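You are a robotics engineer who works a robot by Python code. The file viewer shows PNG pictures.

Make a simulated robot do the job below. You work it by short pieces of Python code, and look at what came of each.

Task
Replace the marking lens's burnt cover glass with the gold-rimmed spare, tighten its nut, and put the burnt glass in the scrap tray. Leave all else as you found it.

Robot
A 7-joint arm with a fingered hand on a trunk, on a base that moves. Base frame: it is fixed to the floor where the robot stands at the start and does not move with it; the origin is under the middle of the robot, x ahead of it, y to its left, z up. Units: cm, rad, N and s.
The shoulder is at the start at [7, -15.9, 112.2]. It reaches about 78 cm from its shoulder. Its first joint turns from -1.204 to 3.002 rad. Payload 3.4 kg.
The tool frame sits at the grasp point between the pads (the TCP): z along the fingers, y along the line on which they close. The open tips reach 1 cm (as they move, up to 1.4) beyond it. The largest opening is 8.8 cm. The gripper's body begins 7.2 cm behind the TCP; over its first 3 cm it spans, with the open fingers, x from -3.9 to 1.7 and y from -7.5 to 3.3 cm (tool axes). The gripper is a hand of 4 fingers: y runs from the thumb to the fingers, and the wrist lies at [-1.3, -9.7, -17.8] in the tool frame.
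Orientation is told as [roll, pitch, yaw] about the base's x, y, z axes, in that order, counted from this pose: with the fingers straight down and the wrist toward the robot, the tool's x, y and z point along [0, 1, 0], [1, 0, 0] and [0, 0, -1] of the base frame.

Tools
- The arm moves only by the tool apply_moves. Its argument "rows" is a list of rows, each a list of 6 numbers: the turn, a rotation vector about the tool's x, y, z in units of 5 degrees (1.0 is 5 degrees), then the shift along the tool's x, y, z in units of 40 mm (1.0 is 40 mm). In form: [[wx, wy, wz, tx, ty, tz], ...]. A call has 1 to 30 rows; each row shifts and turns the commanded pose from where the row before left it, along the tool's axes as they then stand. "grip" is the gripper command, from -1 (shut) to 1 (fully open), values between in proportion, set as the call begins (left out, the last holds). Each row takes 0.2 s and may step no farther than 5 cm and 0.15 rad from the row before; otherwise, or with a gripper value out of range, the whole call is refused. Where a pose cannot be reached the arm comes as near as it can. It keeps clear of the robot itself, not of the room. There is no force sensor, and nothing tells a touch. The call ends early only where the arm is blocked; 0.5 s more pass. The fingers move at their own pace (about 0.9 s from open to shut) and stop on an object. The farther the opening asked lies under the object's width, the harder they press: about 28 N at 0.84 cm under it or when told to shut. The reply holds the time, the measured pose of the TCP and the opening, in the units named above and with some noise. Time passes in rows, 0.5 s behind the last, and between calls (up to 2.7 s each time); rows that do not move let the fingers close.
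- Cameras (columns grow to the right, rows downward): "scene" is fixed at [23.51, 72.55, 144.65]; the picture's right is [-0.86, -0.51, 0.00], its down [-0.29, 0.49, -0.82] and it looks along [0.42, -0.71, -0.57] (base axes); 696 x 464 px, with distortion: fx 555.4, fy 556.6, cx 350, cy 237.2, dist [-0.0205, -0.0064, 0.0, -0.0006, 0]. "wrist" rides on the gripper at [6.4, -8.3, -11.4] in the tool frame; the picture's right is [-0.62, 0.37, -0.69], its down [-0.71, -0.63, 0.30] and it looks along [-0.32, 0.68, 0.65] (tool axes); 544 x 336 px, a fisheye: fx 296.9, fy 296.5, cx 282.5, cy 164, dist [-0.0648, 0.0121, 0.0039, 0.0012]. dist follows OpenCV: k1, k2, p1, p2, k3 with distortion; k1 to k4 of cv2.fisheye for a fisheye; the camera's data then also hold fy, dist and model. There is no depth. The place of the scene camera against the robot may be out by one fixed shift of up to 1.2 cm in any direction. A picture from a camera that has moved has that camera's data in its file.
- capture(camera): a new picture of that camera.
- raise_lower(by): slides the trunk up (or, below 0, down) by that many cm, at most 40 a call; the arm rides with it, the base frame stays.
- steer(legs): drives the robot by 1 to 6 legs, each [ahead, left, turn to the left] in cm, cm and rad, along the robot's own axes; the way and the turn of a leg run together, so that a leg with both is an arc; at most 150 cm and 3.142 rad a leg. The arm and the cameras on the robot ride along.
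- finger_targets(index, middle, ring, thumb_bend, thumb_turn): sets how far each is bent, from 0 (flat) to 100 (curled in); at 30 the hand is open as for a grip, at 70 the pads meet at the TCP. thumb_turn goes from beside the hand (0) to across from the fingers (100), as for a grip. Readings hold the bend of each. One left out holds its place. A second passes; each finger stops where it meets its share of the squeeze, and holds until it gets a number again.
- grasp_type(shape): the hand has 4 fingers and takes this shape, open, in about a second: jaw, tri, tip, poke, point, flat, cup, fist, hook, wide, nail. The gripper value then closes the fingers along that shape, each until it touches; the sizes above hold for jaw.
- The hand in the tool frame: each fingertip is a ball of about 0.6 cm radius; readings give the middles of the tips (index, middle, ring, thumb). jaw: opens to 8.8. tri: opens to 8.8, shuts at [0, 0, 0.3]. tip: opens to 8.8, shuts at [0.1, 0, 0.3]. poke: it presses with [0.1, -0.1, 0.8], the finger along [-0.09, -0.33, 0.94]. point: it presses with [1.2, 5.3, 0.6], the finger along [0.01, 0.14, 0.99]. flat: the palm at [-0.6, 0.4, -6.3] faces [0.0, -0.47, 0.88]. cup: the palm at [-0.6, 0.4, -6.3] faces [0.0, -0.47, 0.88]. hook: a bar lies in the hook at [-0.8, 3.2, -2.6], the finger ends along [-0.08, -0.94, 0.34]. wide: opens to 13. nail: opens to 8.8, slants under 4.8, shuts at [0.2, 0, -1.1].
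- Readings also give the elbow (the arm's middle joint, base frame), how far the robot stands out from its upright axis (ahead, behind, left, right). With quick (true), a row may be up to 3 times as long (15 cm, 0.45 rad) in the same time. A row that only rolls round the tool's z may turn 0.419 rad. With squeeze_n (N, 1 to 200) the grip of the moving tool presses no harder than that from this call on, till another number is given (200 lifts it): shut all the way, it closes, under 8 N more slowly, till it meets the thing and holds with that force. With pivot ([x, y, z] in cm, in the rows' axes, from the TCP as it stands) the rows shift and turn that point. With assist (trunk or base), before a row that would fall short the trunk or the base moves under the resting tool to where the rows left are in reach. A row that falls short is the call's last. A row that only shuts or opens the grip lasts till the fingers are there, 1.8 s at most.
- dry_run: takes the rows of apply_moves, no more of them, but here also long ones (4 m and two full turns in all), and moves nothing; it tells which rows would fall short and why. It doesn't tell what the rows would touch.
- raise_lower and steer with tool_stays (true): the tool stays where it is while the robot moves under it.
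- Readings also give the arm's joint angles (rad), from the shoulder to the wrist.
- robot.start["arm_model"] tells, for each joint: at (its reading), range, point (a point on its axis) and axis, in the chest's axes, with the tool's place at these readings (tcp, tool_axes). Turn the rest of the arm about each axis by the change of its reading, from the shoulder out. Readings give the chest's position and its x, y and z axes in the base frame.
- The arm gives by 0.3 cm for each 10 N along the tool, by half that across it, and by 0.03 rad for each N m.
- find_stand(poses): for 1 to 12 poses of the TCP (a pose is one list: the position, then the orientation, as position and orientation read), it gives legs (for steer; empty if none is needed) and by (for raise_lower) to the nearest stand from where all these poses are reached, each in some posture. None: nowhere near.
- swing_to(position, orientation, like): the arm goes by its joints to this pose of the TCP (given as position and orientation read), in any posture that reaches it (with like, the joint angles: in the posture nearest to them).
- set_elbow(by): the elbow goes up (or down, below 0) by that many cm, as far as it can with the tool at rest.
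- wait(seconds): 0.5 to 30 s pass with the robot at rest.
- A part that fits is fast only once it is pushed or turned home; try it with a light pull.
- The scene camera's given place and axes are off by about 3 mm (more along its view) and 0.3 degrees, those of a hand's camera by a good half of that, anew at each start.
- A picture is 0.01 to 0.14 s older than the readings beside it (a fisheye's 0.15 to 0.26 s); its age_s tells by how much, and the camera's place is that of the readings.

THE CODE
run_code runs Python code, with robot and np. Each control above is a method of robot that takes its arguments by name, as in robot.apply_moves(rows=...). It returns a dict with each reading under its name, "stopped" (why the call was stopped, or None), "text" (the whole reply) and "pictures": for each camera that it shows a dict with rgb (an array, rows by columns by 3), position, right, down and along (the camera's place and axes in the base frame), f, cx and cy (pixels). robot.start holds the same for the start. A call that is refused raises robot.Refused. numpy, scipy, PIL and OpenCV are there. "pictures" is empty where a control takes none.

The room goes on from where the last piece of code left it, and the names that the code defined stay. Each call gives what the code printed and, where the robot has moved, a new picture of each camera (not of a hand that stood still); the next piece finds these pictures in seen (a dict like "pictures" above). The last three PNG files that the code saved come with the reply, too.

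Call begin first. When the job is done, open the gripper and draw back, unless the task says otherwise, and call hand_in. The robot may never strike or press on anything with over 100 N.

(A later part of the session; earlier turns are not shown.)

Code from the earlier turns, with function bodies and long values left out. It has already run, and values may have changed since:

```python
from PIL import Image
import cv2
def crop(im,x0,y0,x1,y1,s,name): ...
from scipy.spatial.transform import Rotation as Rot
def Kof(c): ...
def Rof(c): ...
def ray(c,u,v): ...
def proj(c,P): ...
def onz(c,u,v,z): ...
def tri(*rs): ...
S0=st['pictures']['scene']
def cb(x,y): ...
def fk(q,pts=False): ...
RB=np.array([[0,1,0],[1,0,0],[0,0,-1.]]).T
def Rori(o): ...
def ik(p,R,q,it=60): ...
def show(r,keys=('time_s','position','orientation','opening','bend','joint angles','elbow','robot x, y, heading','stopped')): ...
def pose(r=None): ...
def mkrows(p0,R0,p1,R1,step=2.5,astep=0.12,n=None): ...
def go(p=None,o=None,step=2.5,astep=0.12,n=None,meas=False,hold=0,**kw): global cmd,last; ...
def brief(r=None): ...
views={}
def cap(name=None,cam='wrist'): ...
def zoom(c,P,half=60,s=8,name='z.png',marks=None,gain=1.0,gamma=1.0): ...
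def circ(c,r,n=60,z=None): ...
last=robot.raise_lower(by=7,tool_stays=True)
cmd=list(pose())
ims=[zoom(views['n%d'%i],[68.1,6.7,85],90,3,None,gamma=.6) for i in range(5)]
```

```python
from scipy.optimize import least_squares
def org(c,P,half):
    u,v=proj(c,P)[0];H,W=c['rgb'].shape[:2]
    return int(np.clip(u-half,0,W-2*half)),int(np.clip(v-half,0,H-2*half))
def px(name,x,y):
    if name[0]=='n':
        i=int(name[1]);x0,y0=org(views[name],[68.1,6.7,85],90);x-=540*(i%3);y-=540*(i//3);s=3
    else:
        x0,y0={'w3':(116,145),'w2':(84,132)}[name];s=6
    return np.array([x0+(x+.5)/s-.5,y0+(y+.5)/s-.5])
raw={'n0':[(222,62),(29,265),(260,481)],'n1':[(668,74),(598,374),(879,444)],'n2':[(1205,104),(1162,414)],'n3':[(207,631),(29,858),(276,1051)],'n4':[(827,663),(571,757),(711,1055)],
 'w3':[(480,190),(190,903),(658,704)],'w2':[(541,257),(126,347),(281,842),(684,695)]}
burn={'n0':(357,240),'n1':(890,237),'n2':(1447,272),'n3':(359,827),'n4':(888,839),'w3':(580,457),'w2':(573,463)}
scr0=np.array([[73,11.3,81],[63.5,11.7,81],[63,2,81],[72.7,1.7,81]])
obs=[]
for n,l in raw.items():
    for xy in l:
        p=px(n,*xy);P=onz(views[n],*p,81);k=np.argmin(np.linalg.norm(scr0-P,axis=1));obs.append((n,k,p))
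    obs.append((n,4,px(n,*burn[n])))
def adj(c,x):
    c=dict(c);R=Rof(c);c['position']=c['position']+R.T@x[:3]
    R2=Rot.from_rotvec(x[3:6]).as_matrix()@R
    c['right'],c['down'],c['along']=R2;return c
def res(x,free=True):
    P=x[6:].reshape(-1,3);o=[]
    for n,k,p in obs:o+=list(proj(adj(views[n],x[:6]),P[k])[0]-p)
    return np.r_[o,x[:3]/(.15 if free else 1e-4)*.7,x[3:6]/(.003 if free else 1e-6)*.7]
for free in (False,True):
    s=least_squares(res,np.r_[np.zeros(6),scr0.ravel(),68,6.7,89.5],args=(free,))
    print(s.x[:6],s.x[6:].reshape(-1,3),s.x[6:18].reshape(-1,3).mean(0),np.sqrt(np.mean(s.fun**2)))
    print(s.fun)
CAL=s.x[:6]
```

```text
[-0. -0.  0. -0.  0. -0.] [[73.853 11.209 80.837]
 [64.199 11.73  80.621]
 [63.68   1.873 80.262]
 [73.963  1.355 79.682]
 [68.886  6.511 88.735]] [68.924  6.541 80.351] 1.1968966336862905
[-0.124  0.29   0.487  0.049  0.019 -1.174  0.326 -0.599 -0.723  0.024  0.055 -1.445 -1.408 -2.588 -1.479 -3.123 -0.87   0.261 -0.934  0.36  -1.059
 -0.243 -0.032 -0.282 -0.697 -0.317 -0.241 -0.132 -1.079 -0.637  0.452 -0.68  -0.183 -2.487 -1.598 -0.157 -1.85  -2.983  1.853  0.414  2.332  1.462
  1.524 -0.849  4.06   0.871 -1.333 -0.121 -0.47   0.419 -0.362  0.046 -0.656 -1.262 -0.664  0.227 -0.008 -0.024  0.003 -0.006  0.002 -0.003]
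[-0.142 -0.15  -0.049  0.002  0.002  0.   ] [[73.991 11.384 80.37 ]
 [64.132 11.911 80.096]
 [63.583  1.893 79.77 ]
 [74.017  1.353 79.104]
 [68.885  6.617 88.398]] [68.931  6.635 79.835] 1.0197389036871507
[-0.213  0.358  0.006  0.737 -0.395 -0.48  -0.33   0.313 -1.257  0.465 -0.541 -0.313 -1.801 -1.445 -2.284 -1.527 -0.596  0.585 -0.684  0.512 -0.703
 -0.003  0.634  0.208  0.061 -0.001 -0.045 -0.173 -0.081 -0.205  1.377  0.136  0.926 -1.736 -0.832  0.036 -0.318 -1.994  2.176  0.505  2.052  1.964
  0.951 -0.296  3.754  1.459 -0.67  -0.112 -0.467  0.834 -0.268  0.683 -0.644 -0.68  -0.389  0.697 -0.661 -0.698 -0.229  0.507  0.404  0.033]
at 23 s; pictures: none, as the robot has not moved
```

```python
from scipy.ndimage import map_coordinates,gaussian_filter
def gray(c,sg=.6): return gaussian_filter(c['rgb'].astype(float).mean(2),sg)
def edges(c,C,r,sign,ang,w=6,img=None,thr=4):
    g=gray(c) if img is None else img;out=[]
    for a in ang:
        e=np.array([np.cos(a),np.sin(a),0]);t=np.array([-np.sin(a),np.cos(a),0])
        p,p2,p3=proj(c,[C+r*e,C+r*e+.05*t,C+(r+.05)*e]);tt=(p2-p)/np.linalg.norm(p2-p);n=np.array([tt[1],-tt[0]]);n*=np.sign(n@(p3-p))
        s=np.arange(-w,w+.01,.25);Q=p+s[:,None]*n
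        v=map_coordinates(g,[Q[:,1],Q[:,0]],order=3);d=np.gradient(v,.25)*sign;k=np.argmax(d)
        if d[k]>thr and 0<k<len(s)-1: out.append(Q[k])
    return np.array(out)
def camang(c,C): d=c['position']-C;return np.arctan2(d[1],d[0])
names=list(raw)
C=np.array([68.9,6.6,89.1]);EO={};EI={}
for n in names:
    c=views[n];a=camang(c,C)
    EO[n]=edges(c,C,2.75,1,a+np.pi+np.linspace(-1.2,.6,14));EI[n]=edges(c,C,1.75,-1,a+np.linspace(-1.3,1.3,14))
def rres(c,pts,C,r):
    if len(pts)==0: return np.zeros(0)
    P=np.array([onz(c,*p,C[2]) for p in pts]);return (np.hypot(P[:,0]-C[0],P[:,1]-C[1])-r)
def res2(x):
    cx,cy,zs,h,th,zb,zn,ro,ri=x[6:15];V=x[15:].reshape(-1,6)
    S=[[cx+h*np.cos(th+k*np.pi/2),cy+h*np.sin(th+k*np.pi/2),zs] for k in range(4)]+[[cx,cy,zb]]
    o=[];cs={n:adj(views[n],x[:6]+V[i]) for i,n in enumerate(names)}
    for n,k,p in obs:o+=list((proj(cs[n],S[k])[0]-p)/(.3 if k<4 else 1))
    for n in names:
        o+=list(rres(cs[n],EO[n],[cx,cy,zn],ro)/.05)+list(rres(cs[n],EI[n],[cx,cy,zn],ri)/.05)
    return np.r_[o,x[:3]/.12,x[3:6]/.002,(V[:,:3]/.06).ravel(),(V[:,3:]/.002).ravel()]
s=least_squares(res2,np.r_[np.zeros(6),68.9,6.6,80.5,7,.73,88.6,89.1,2.75,1.75,np.zeros(6*len(names))],loss='soft_l1')
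print(s.x[:6],s.x[6:15],np.sqrt(np.mean(s.fun**2)));print(s.x[15:].reshape(-1,6))
CAL=s.x[:6];LX,LY=s.x[6:8];ZN=s.x[12];RN=s.x[13];RI=s.x[14]
ims=[zoom(adj(views[n],CAL),[LX,LY,87],65,4,None,gamma=.6,marks=[circ([LX,LY,ZN],RN),circ([LX,LY,ZN],RI),circ([LX,LY,ZN-2.5],RN)]) for n in names[:6]]
Image.fromarray(np.vstack([np.hstack(ims[:3]),np.hstack(ims[3:])])).save('a.png')
zoom(S0,[LX,LY,86],50,9,'b.png',gamma=.5,marks=[circ([LX,LY,ZN],RN),circ([LX,LY,ZN-2.5],RN)])
```

```text
[ 0.02  -0.198  0.09   0.002  0.     0.005] [68.874  6.59  80.802  6.94   0.729 88.985 89.527  2.888  1.835] 0.7440774071278694
[[ 0.03   0.008  0.004 -0.    -0.     0.001]
 [-0.132 -0.077  0.026 -0.002  0.     0.003]
 [ 0.017  0.014 -0.031  0.001  0.001  0.001]
 [-0.003  0.017  0.041  0.001 -0.    -0.001]
 [-0.024 -0.057  0.12   0.001 -0.001 -0.007]
 [ 0.383  0.015 -0.109  0.002  0.     0.001]
 [-0.018  0.011 -0.018 -0.001  0.001  0.001]]
b.png origin 271 204 scale 9
at 23 s; pictures: a.png, b.png
```

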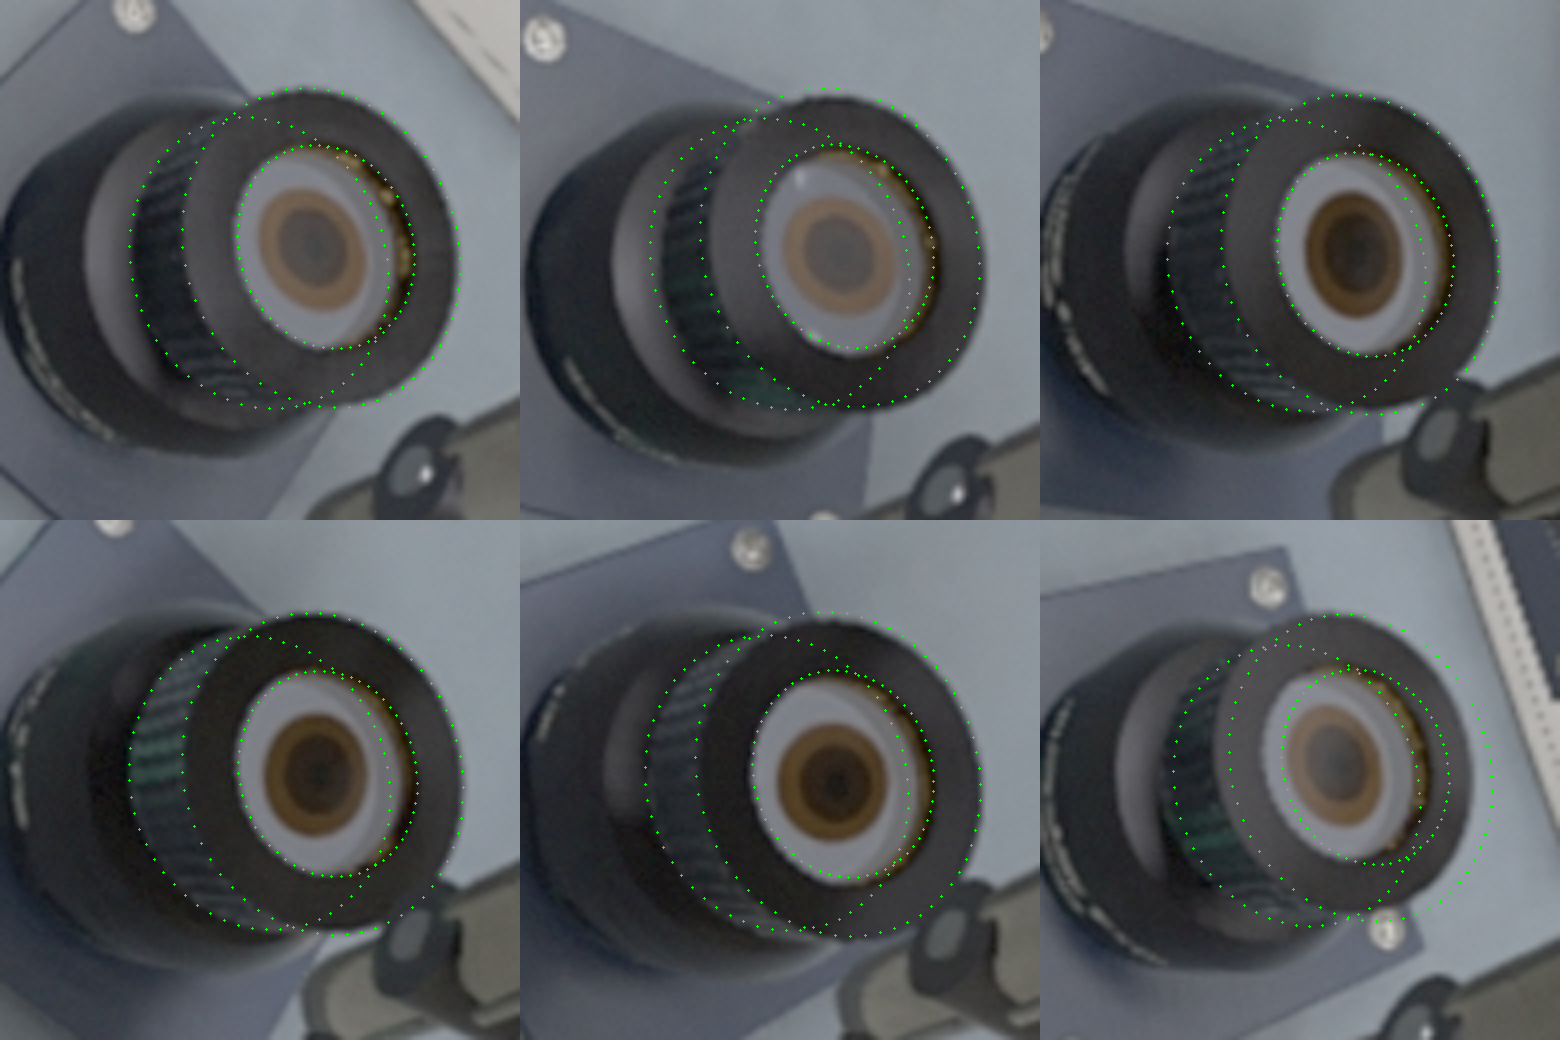

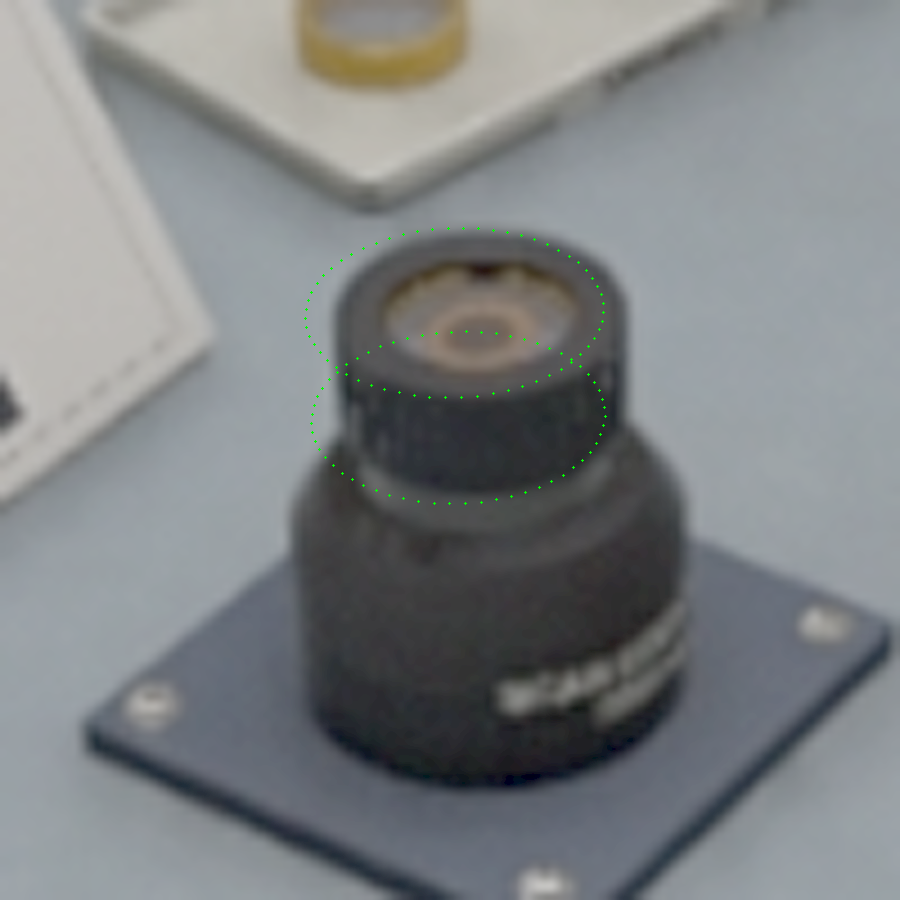

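```python
def settle(t=.6):
    global last
    last=robot.wait(seconds=t);return last
def servo(p,o,n=2,tol=.05):
    # correct the commanded pose so that the measured pose meets the target
    global cmd
    R1=o if np.ndim(o)==2 else Rori([0,0,o] if np.isscalar(o) else o)
    for i in range(n):
        ps=[];rs=[]
        for k in range(2):
            settle(.5);a,b=pose();ps.append(a);rs.append(Rot.from_matrix(R1@b.T).as_rotvec())
        e=np.array(p)-np.mean(ps,0);er=np.mean(rs,0)
        if np.linalg.norm(e)<tol and np.linalg.norm(er)<.005:break
        go(cmd[0]+e,Rot.from_rotvec(er).as_matrix()@cmd[1])
    settle(.5)
def look(name=None):
    settle(.6);c=adj(cap(),CAL)
    if name:views[name]=c
    return c
go([LX,LY,94],0.1,astep=.14);brief()
go([LX,LY,89.0],0.1,step=1.2);servo([LX,LY,89.0],0.1);brief();print(cmd[0])
c=look('g0');zoom(c,[LX,LY,89],110,4,'a.png',gamma=.6,marks=[circ([LX,LY,ZN],RN),circ([LX,LY,ZN],RI)])
zoom(cap(cam='scene'),[LX,LY,89],60,8,'b.png',gamma=.5)
```

```text
t 26.7 p [68.84, 6.73, 94.23] o [0.003, 0.0, 0.101] open 8.62 bend [31.0, 30.0, 95.0, 30.0, 97.0] q [2.416, 0.368, 0.075, 2.025, 0.347, 0.26, -0.759] 
t 32.2 p [68.71, 6.69, 89.04] o [0.002, 0.005, 0.103] open 8.62 bend [31.0, 30.0, 95.0, 30.0, 97.0] q [2.231, 0.445, 0.148, 1.96, 0.295, 0.36, -0.796] 
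[68.781  6.59  88.785]
a.png origin 158 112 scale 4
b.png origin 261 180 scale 8
at 33 s; pictures: scene, wrist, a.png, b.png
```

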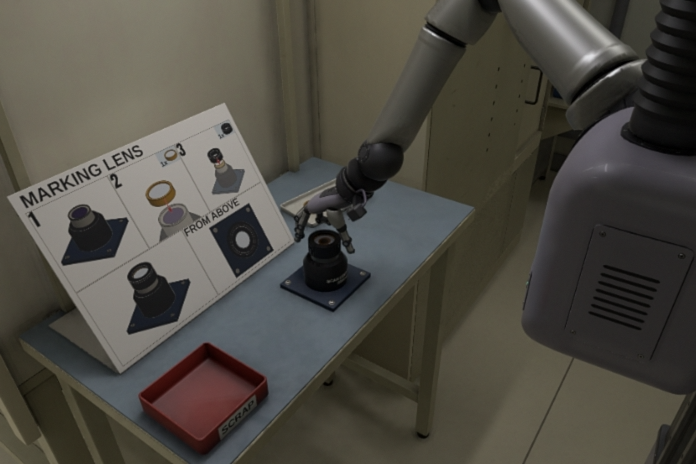

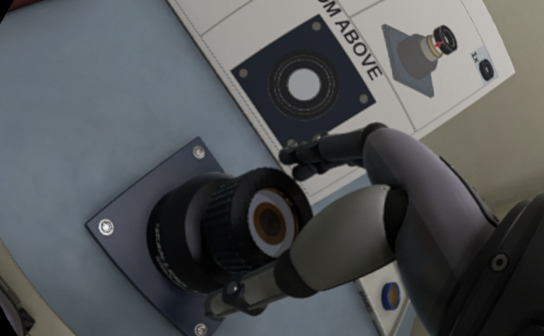

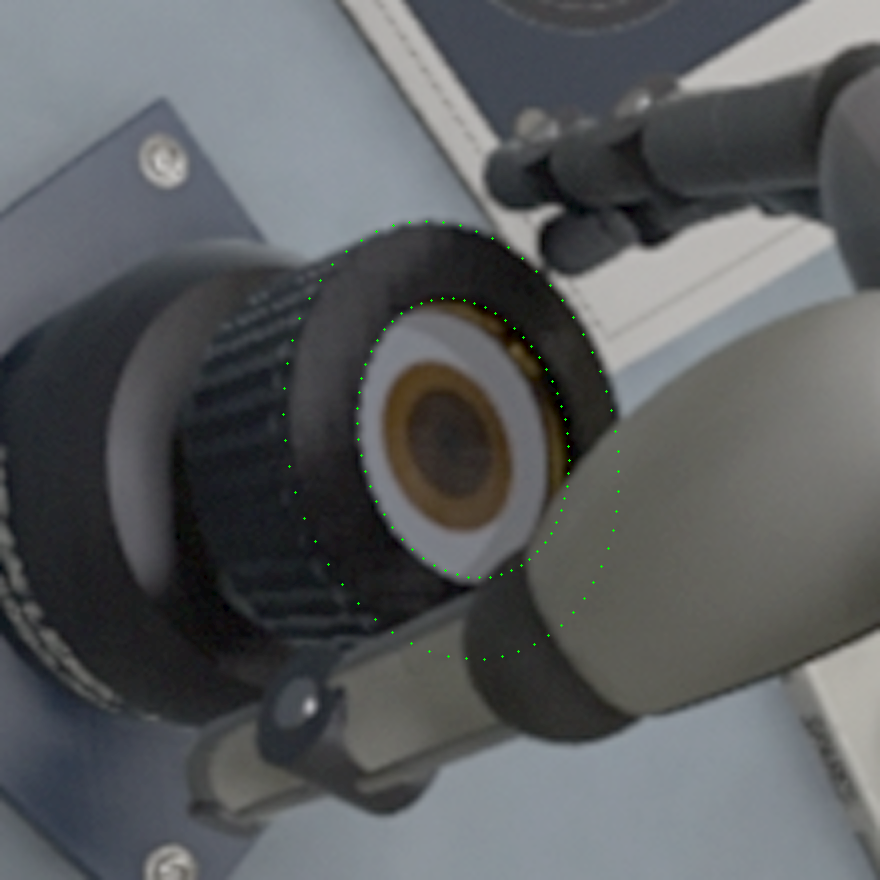

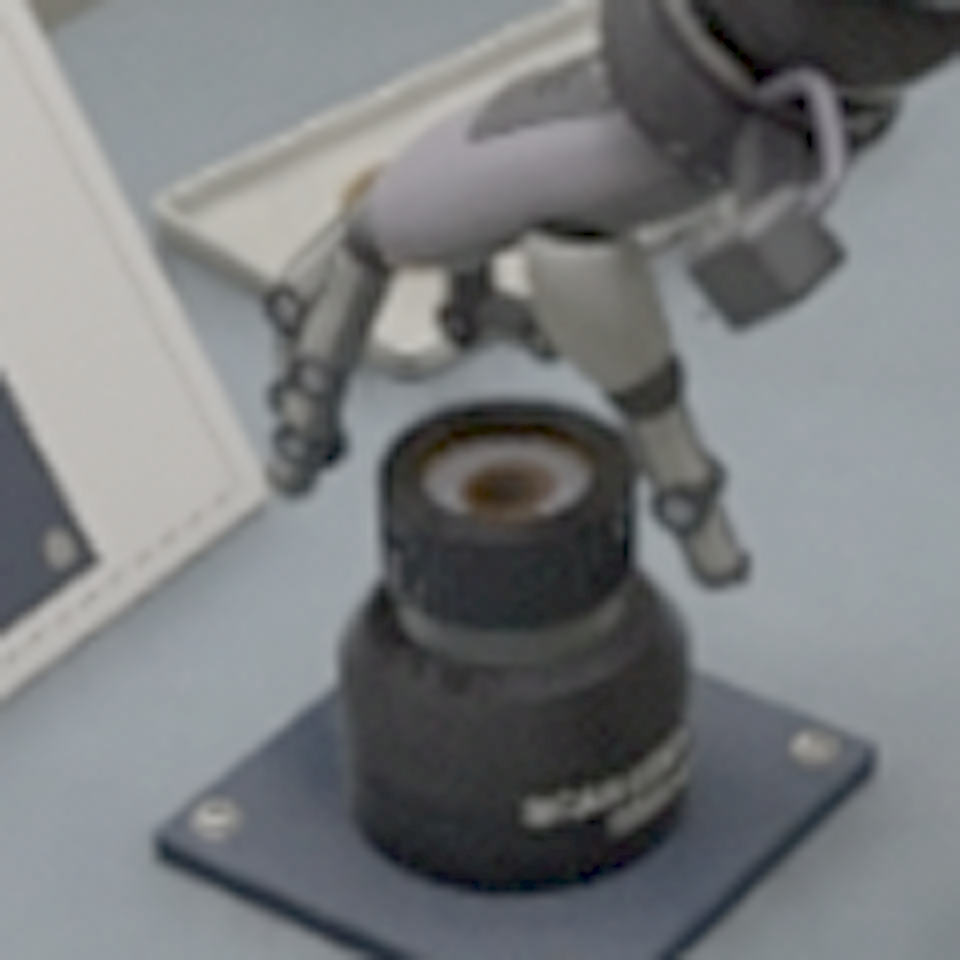

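```python
def meas(n=4):
    ps=[];os=[]
    for k in range(n):
        settle(.5);ps.append(last['position']);os.append(last['orientation'])
    return np.mean(ps,0),np.mean(os,0),np.std(ps,0),np.std(os,0)
print(meas(6))
def grip(g,rows=1,**kw):
    global last
    last=robot.apply_moves(rows=[[0]*6]*rows,grip=g,**kw);print('grip',g,'open',last['opening'],last['bend'],last['fingertips'],last['position'],last['orientation'],last['stopped'] or '')
grip(0.55)
grip(-1,squeeze_n=200)
print(meas(3))
c=look('g1');zoom(c,[LX,LY,89],110,4,'a.png',gamma=.6,marks=[circ([LX,LY,ZN],RN),circ([LX,LY,ZN],RI)])
zoom(cap(cam='scene'),[LX,LY,89],60,8,'b.png',gamma=.5)
print(last['text'])
```

```text
(array([68.71 ,  6.69 , 89.047]), array([0.002, 0.005, 0.103]), array([0.   , 0.   , 0.005]), array([0., 0., 0.]))
grip 0.55 open 6.8 [39.0, 39.0, 95.0, 39.0, 98.0] [[0.76, 4.01, 0.26], [-0.7, 3.97, 0.24], [-2.09, -0.56, -4.65], [-0.06, -3.97, 0.3]] [68.71, 6.69, 89.04] [0.002, 0.005, 0.103] 
grip -1 open 4.31 [47.0, 47.0, 99.0, 55.0, 100.0] [[0.81, 3.03, 0.24], [-0.76, 3.23, 0.22], [-2.12, -0.6, -5.11], [0.06, -3.07, 0.17]] [68.74, 6.62, 88.95] [0.003, 0.005, 0.1] 
(array([68.757,  6.62 , 88.957]), array([0.003, 0.005, 0.1  ]), array([0.005, 0.   , 0.005]), array([0., 0., 0.]))
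a.png origin 158 111 scale 4
b.png origin 261 180 scale 8
time_s: 40.8
position: [68.76, 6.62, 88.96]
orientation: [0.003, 0.005, 0.1]
opening: 4.22
shape: tri
bend: [47.0, 47.0, 100.0, 55.0, 100.0]
fingertips: [[0.81, 3.03, 0.24], [-0.76, 3.23, 0.22], [-2.15, -0.4, -5.49], [-0.05, -3.1, 0.26]]
joint angles: [2.231, 0.443, 0.148, 1.96, 0.297, 0.358, -0.796]
elbow: [46.62, -3.11, 132.34]
trunk travel left (down, up): [-81.3, 2.7]
robot x, y, heading: [17.9, 24.54, -0.002]
stands out: [56.7, 23.2, 24.8, 34.4]
chest position: [18.11, 24.54, 119.11]
chest axes: [[1.0, 0.0012, -0.0007], [-0.0012, 1.0, 0.0016], [0.0007, -0.0016, 1.0]]
at 41 s; pictures: scene, wrist, a.png, b.png
```

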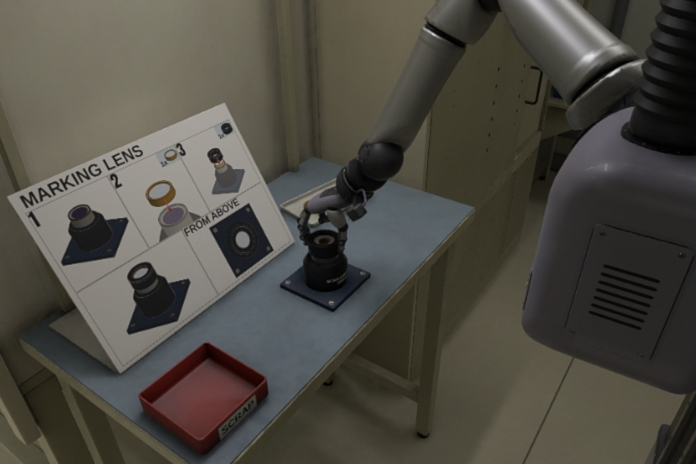

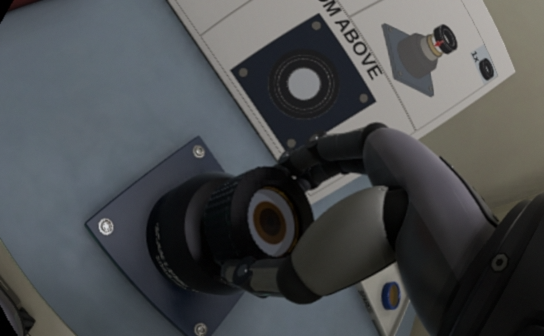

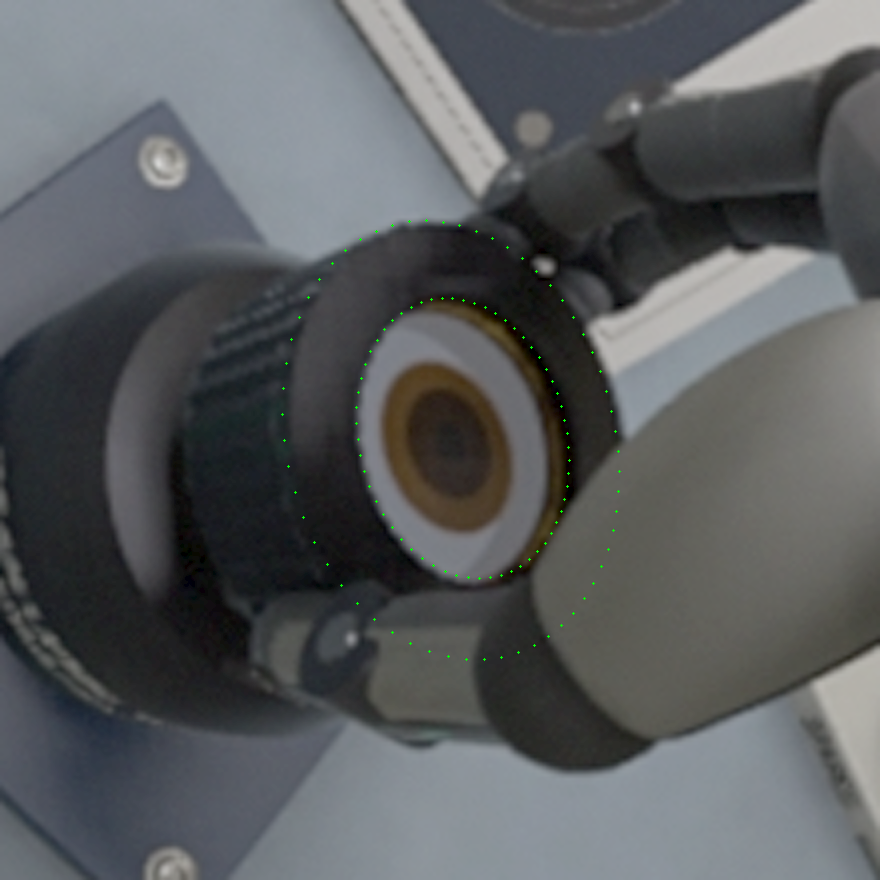

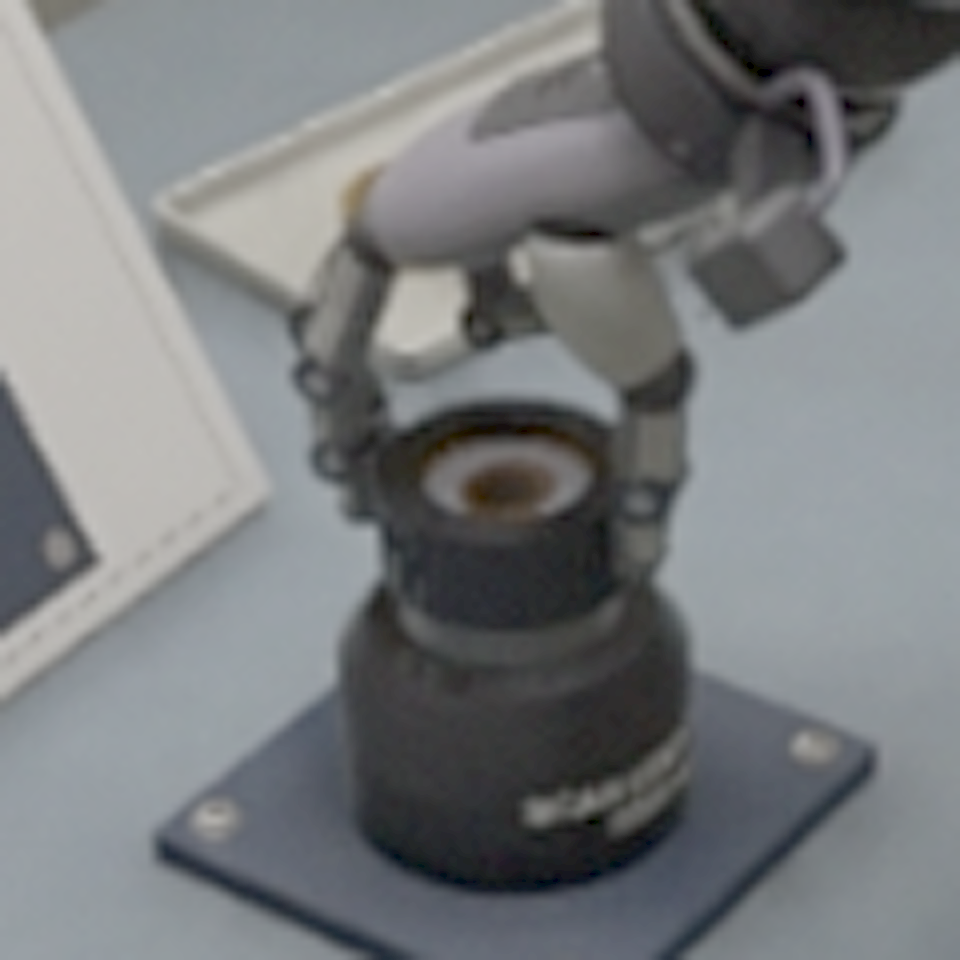

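```python
def yawof(R): 
    M=R@RB.T;return np.arctan2(M[1,0],M[0,0])
def turn(d,dz=0,astep=.08,**kw):
    R=Rot.from_rotvec([0,0,d]).as_matrix()@cmd[1]
    go(cmd[0]+[0,0,dz],R,astep=astep,**kw)
    print('cmd yaw %.3f'%yawof(cmd[1]),cmd[0],'meas',last['position'],last['orientation'],last['opening'],last['fingertips'][:2],last['fingertips'][3])
def nutim(c,g=.5): 
    return zoom(c,(250,222),75,4,None,gamma=g)
ims=[nutim(views['g1'])]
for d in (.08,.08,.08,.1,.2):
    turn(d,astep=.04);ims.append(nutim(look()))
Image.fromarray(np.vstack([np.hstack(ims[:3]),np.hstack(ims[3:])])).save('a.png')
```

```text
cmd yaw 0.181 [68.781  6.59  88.785] meas [68.79, 6.47, 88.92] [0.003, 0.009, 0.176] 4.24 [[0.7, 3.03, 0.25], [-0.78, 3.1, 0.33]] [0.33, -3.13, 0.29]
cmd yaw 0.261 [68.781  6.59  88.785] meas [68.78, 6.49, 88.92] [0.001, 0.004, 0.251] 4.24 [[0.7, 3.03, 0.25], [-0.78, 3.1, 0.33]] [0.33, -3.13, 0.29]
cmd yaw 0.341 [68.781  6.59  88.785] meas [68.92, 6.58, 88.94] [-0.003, 0.005, 0.339] 4.21 [[0.7, 3.03, 0.25], [-0.78, 3.1, 0.33]] [-0.17, -3.04, 0.2]
cmd yaw 0.441 [68.781  6.59  88.785] meas [68.91, 6.6, 88.94] [-0.001, 0.005, 0.434] 4.16 [[0.74, 2.97, 0.34], [-0.73, 3.1, 0.3]] [-0.17, -3.04, 0.2]
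cmd yaw 0.641 [68.781  6.59  88.785] meas [68.91, 6.57, 88.96] [0.004, 0.002, 0.639] 4.17 [[0.74, 2.97, 0.34], [-0.73, 3.1, 0.3]] [-0.17, -3.04, 0.2]
at 49 s; pictures: scene, wrist, a.png
```

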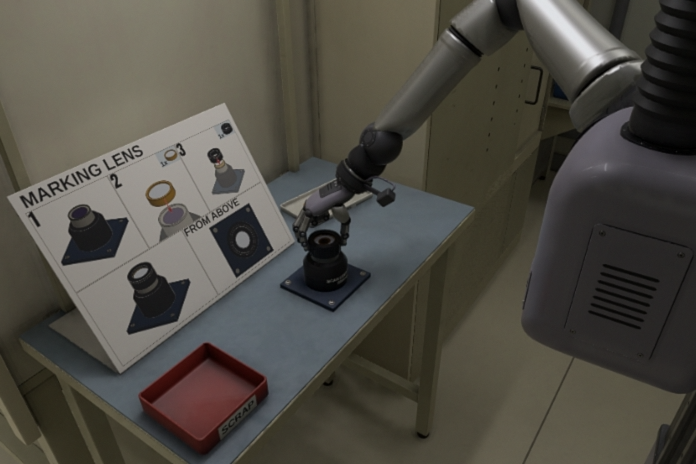

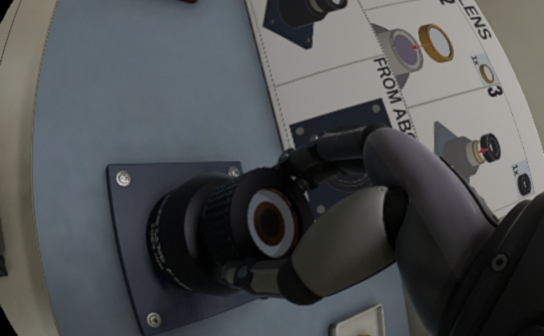

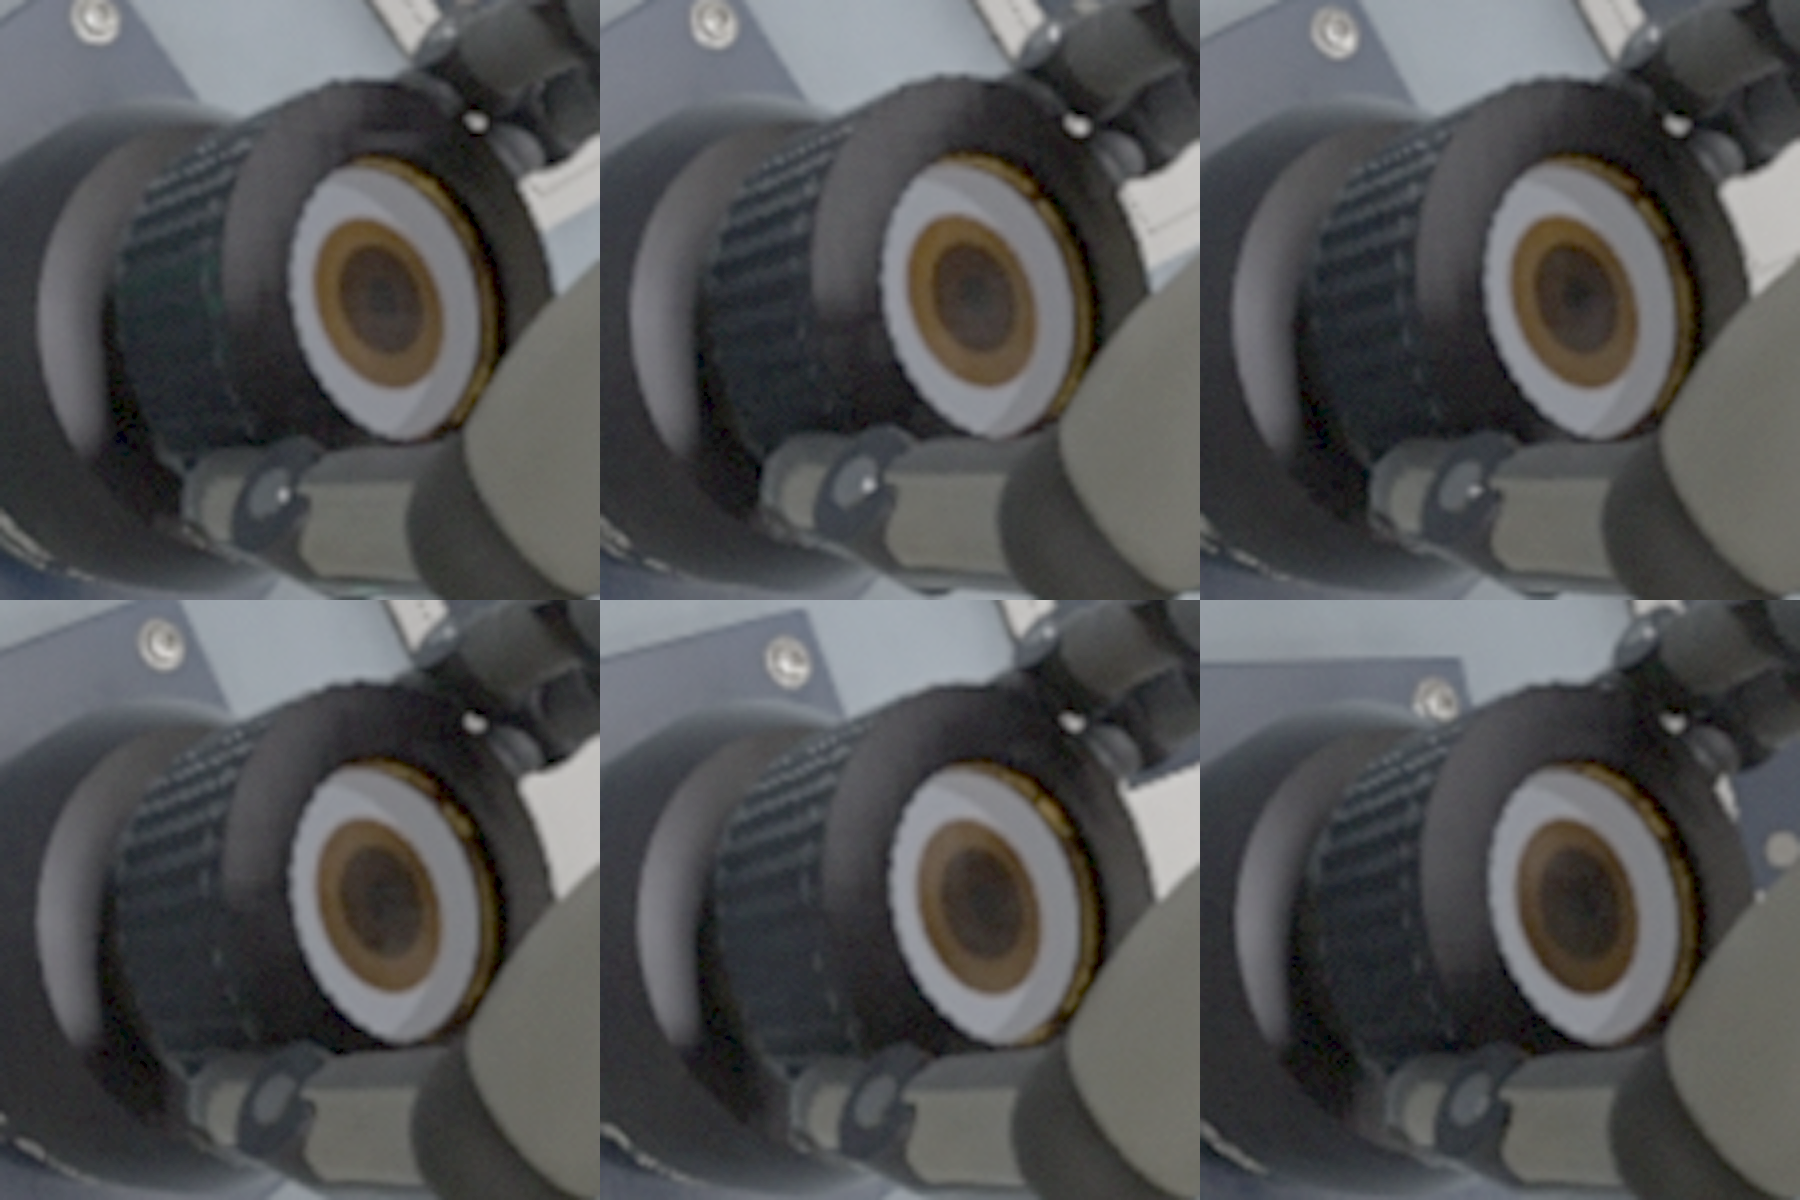

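```python
ims=[]
for d in (.45,.45,.45,.45,.4):
    turn(d,dz=0.025,astep=.08);c=look();ims.append(nutim(c))
    if last['stopped']:break
Image.fromarray(np.vstack([np.hstack(ims[:3]),np.hstack(ims[3:]+[ims[0]*0])])).save('a.png')
zoom(cap(cam='scene'),[LX,LY,89],60,8,'b.png',gamma=.5)
print(last['text'])
```

```text
cmd yaw 1.091 [68.781  6.59  88.81 ] meas [68.95, 6.56, 88.96] [0.001, 0.005, 1.093] 4.18 [[0.63, 3.03, 0.16], [-0.83, 3.13, 0.28]] [0.18, -3.22, 0.08]
cmd yaw 1.541 [68.781  6.59  88.835] meas [68.92, 6.55, 88.95] [-0.002, 0.004, 1.543] 4.15 [[0.77, 3.02, 0.27], [-0.83, 3.13, 0.28]] [0.01, -3.18, 0.09]
cmd yaw 1.991 [68.781  6.59  88.86 ] meas [68.95, 6.56, 88.95] [-0.005, 0.003, 1.989] 4.15 [[0.77, 3.02, 0.27], [-0.79, 3.02, 0.28]] [0.12, -3.2, 0.16]
cmd yaw 2.441 [68.781  6.59  88.885] meas [68.96, 6.59, 88.97] [-0.008, 0.004, 2.446] 4.15 [[0.75, 2.96, 0.3], [-0.7, 2.98, 0.27]] [0.27, -3.19, 0.15]
cmd yaw 2.841 [68.781  6.59  88.91 ] meas [68.93, 6.52, 88.97] [0.003, 0.003, 2.841] 4.15 [[0.75, 2.96, 0.3], [-0.7, 2.98, 0.27]] [-0.05, -3.2, 0.18]
b.png origin 261 180 scale 8
time_s: 60.8
position: [68.93, 6.52, 88.97]
orientation: [0.0, 0.003, 2.845]
opening: 4.15
shape: tri
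bend: [48.0, 48.0, 100.0, 55.0, 100.0]
fingertips: [[0.75, 2.96, 0.3], [-0.7, 2.98, 0.27], [-2.15, -0.4, -5.49], [-0.05, -3.2, 0.18]]
joint angles: [1.658, 0.36, 0.726, 0.824, -0.576, -1.637, -2.665]
elbow: [51.81, 0.7, 119.26]
trunk travel left (down, up): [-81.3, 2.7]
robot x, y, heading: [17.9, 24.54, -0.002]
stands out: [65.5, 23.2, 24.8, 31.3]
chest position: [18.12, 24.41, 119.06]
chest axes: [[1.0, 0.0013, -0.0012], [-0.0013, 1.0, 0.0017], [0.0012, -0.0017, 1.0]]
at 61 s; pictures: scene, wrist, a.png, b.png
```

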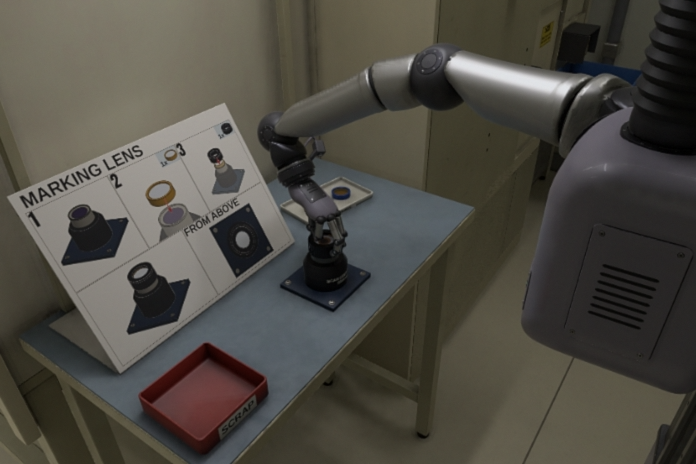

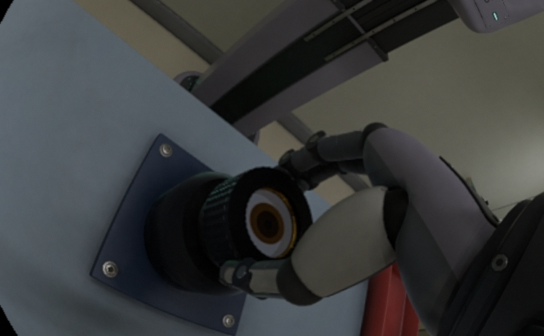

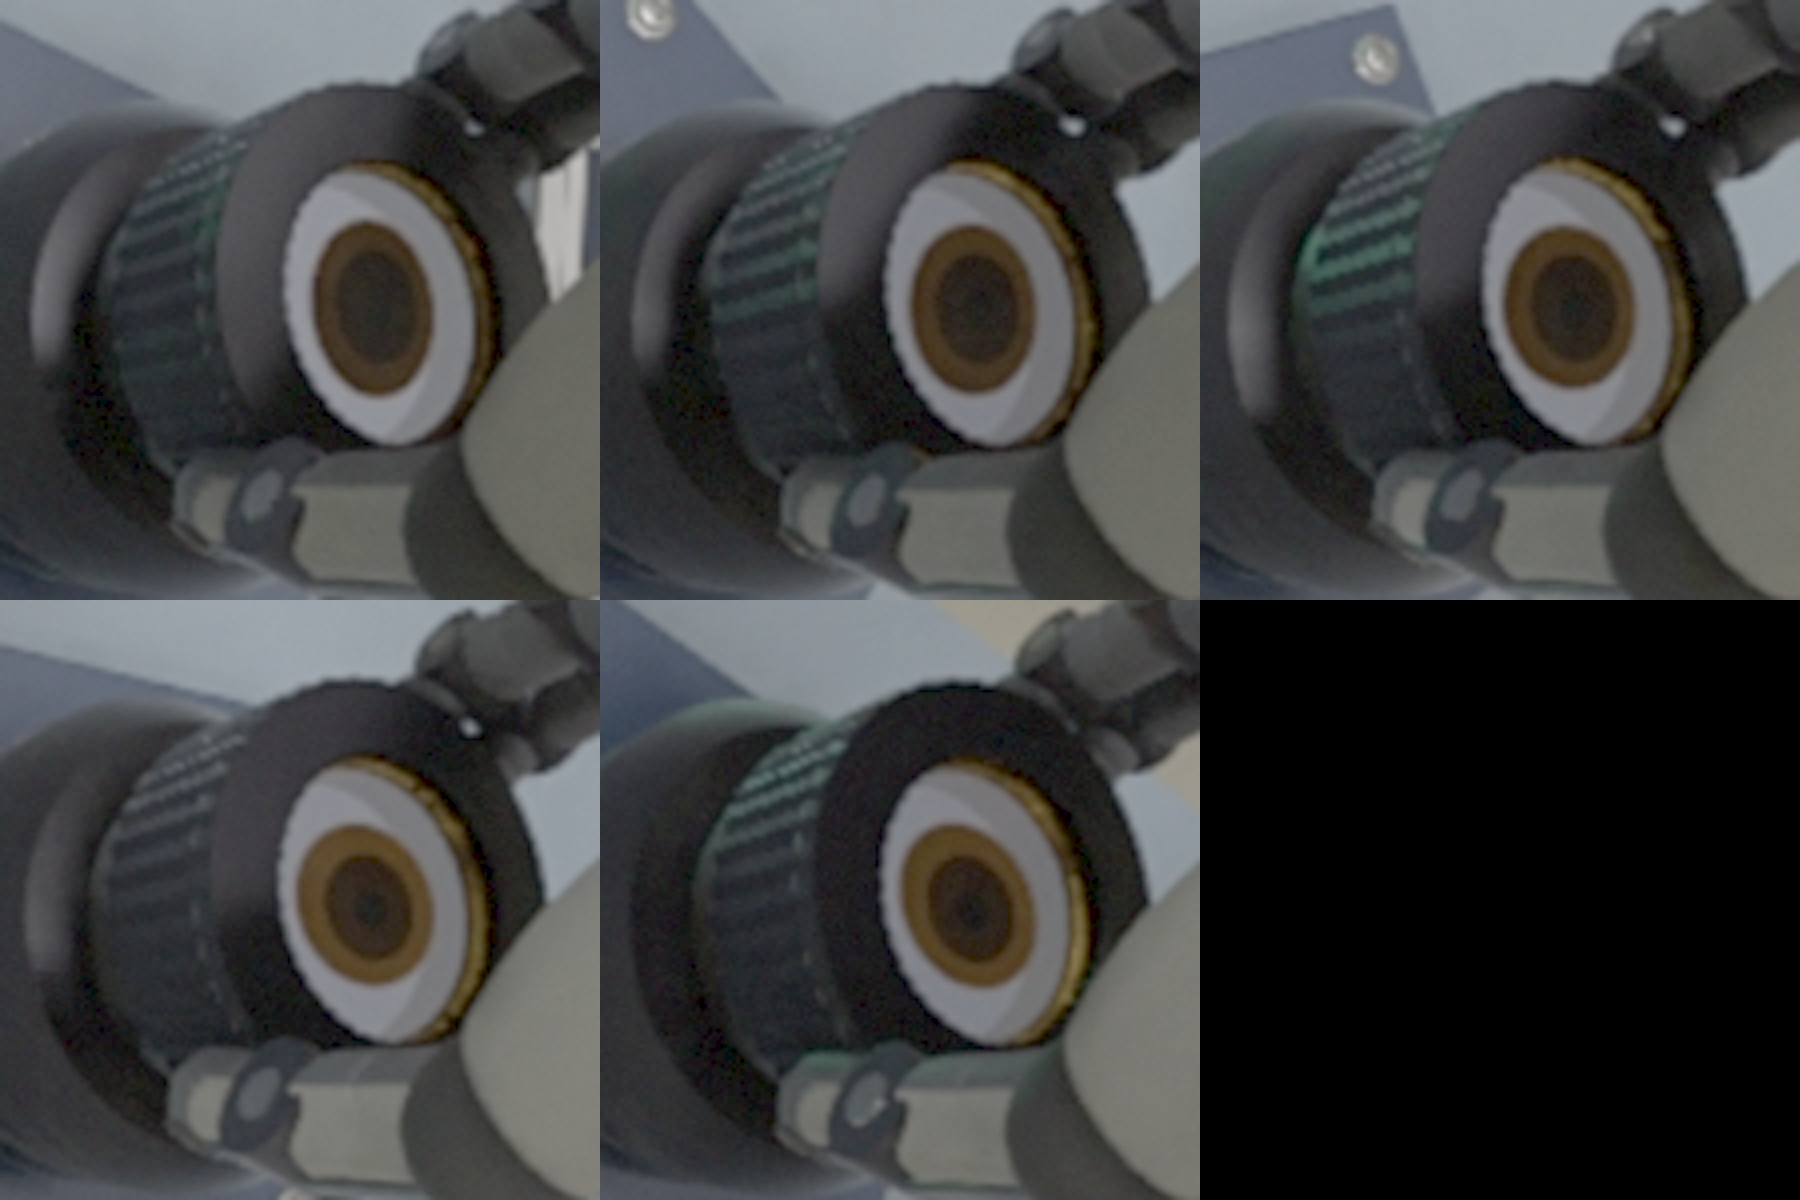

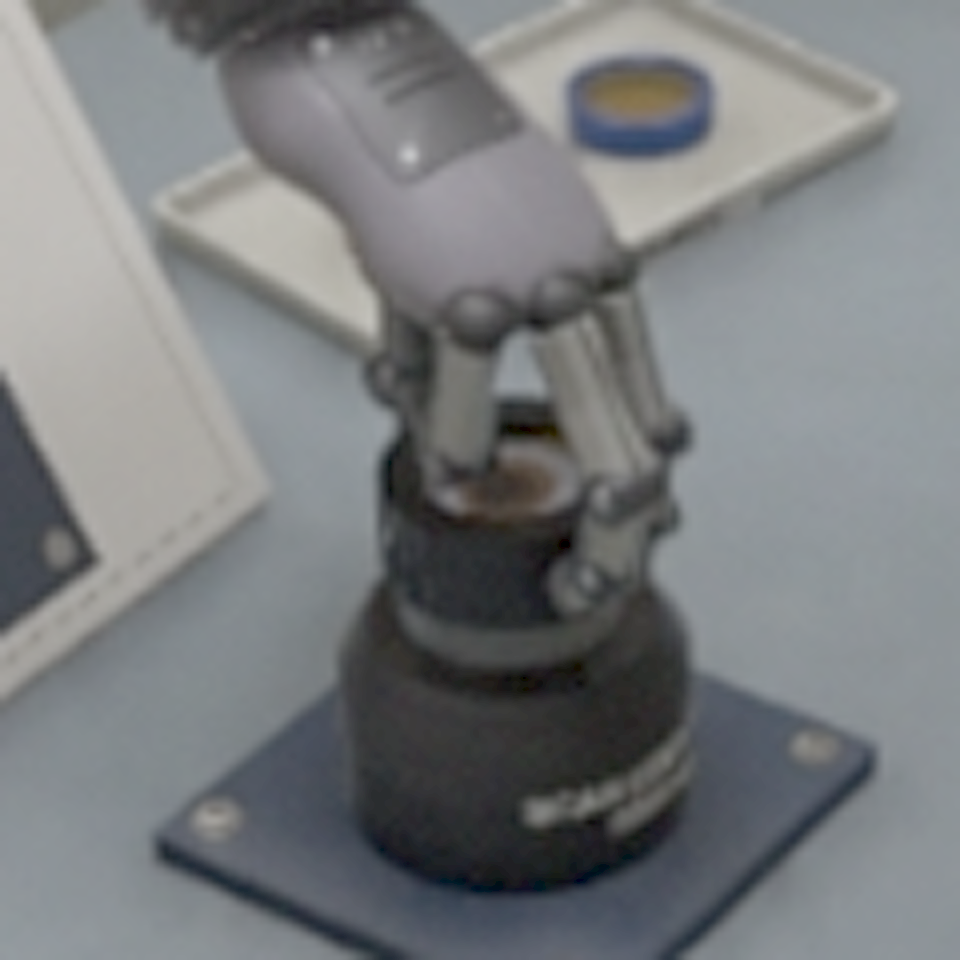

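```python
s0=cap(cam='scene');w0=look()
turn(0,dz=.3);s1=cap(cam='scene');w1=look();brief()
Image.fromarray(np.vstack([np.hstack([zoom(s,[LX,LY,88],30,10,None,gamma=.5) for s in (s0,s1)]),np.hstack([nutim(w0),nutim(w1)])])).save('a.png')
turn(0,dz=-.3)
```

```text
cmd yaw 2.841 [68.781  6.59  89.21 ] meas [68.84, 6.57, 88.95] [0.0, 0.003, 2.845] 4.15 [[0.75, 2.96, 0.3], [-0.7, 2.98, 0.27]] [-0.05, -3.2, 0.18]
t 62.4 p [68.84, 6.58, 88.96] o [0.0, 0.003, 2.845] open 4.15 bend [48.0, 48.0, 100.0, 55.0, 100.0] q [1.658, 0.358, 0.726, 0.822, -0.576, -1.639, -2.665] 
cmd yaw 2.841 [68.781  6.59  88.91 ] meas [68.83, 6.57, 88.93] [0.0, 0.003, 2.845] 4.15 [[0.75, 2.96, 0.3], [-0.7, 2.98, 0.27]] [-0.05, -3.2, 0.18]
at 63 s; pictures: scene, wrist, a.png
```

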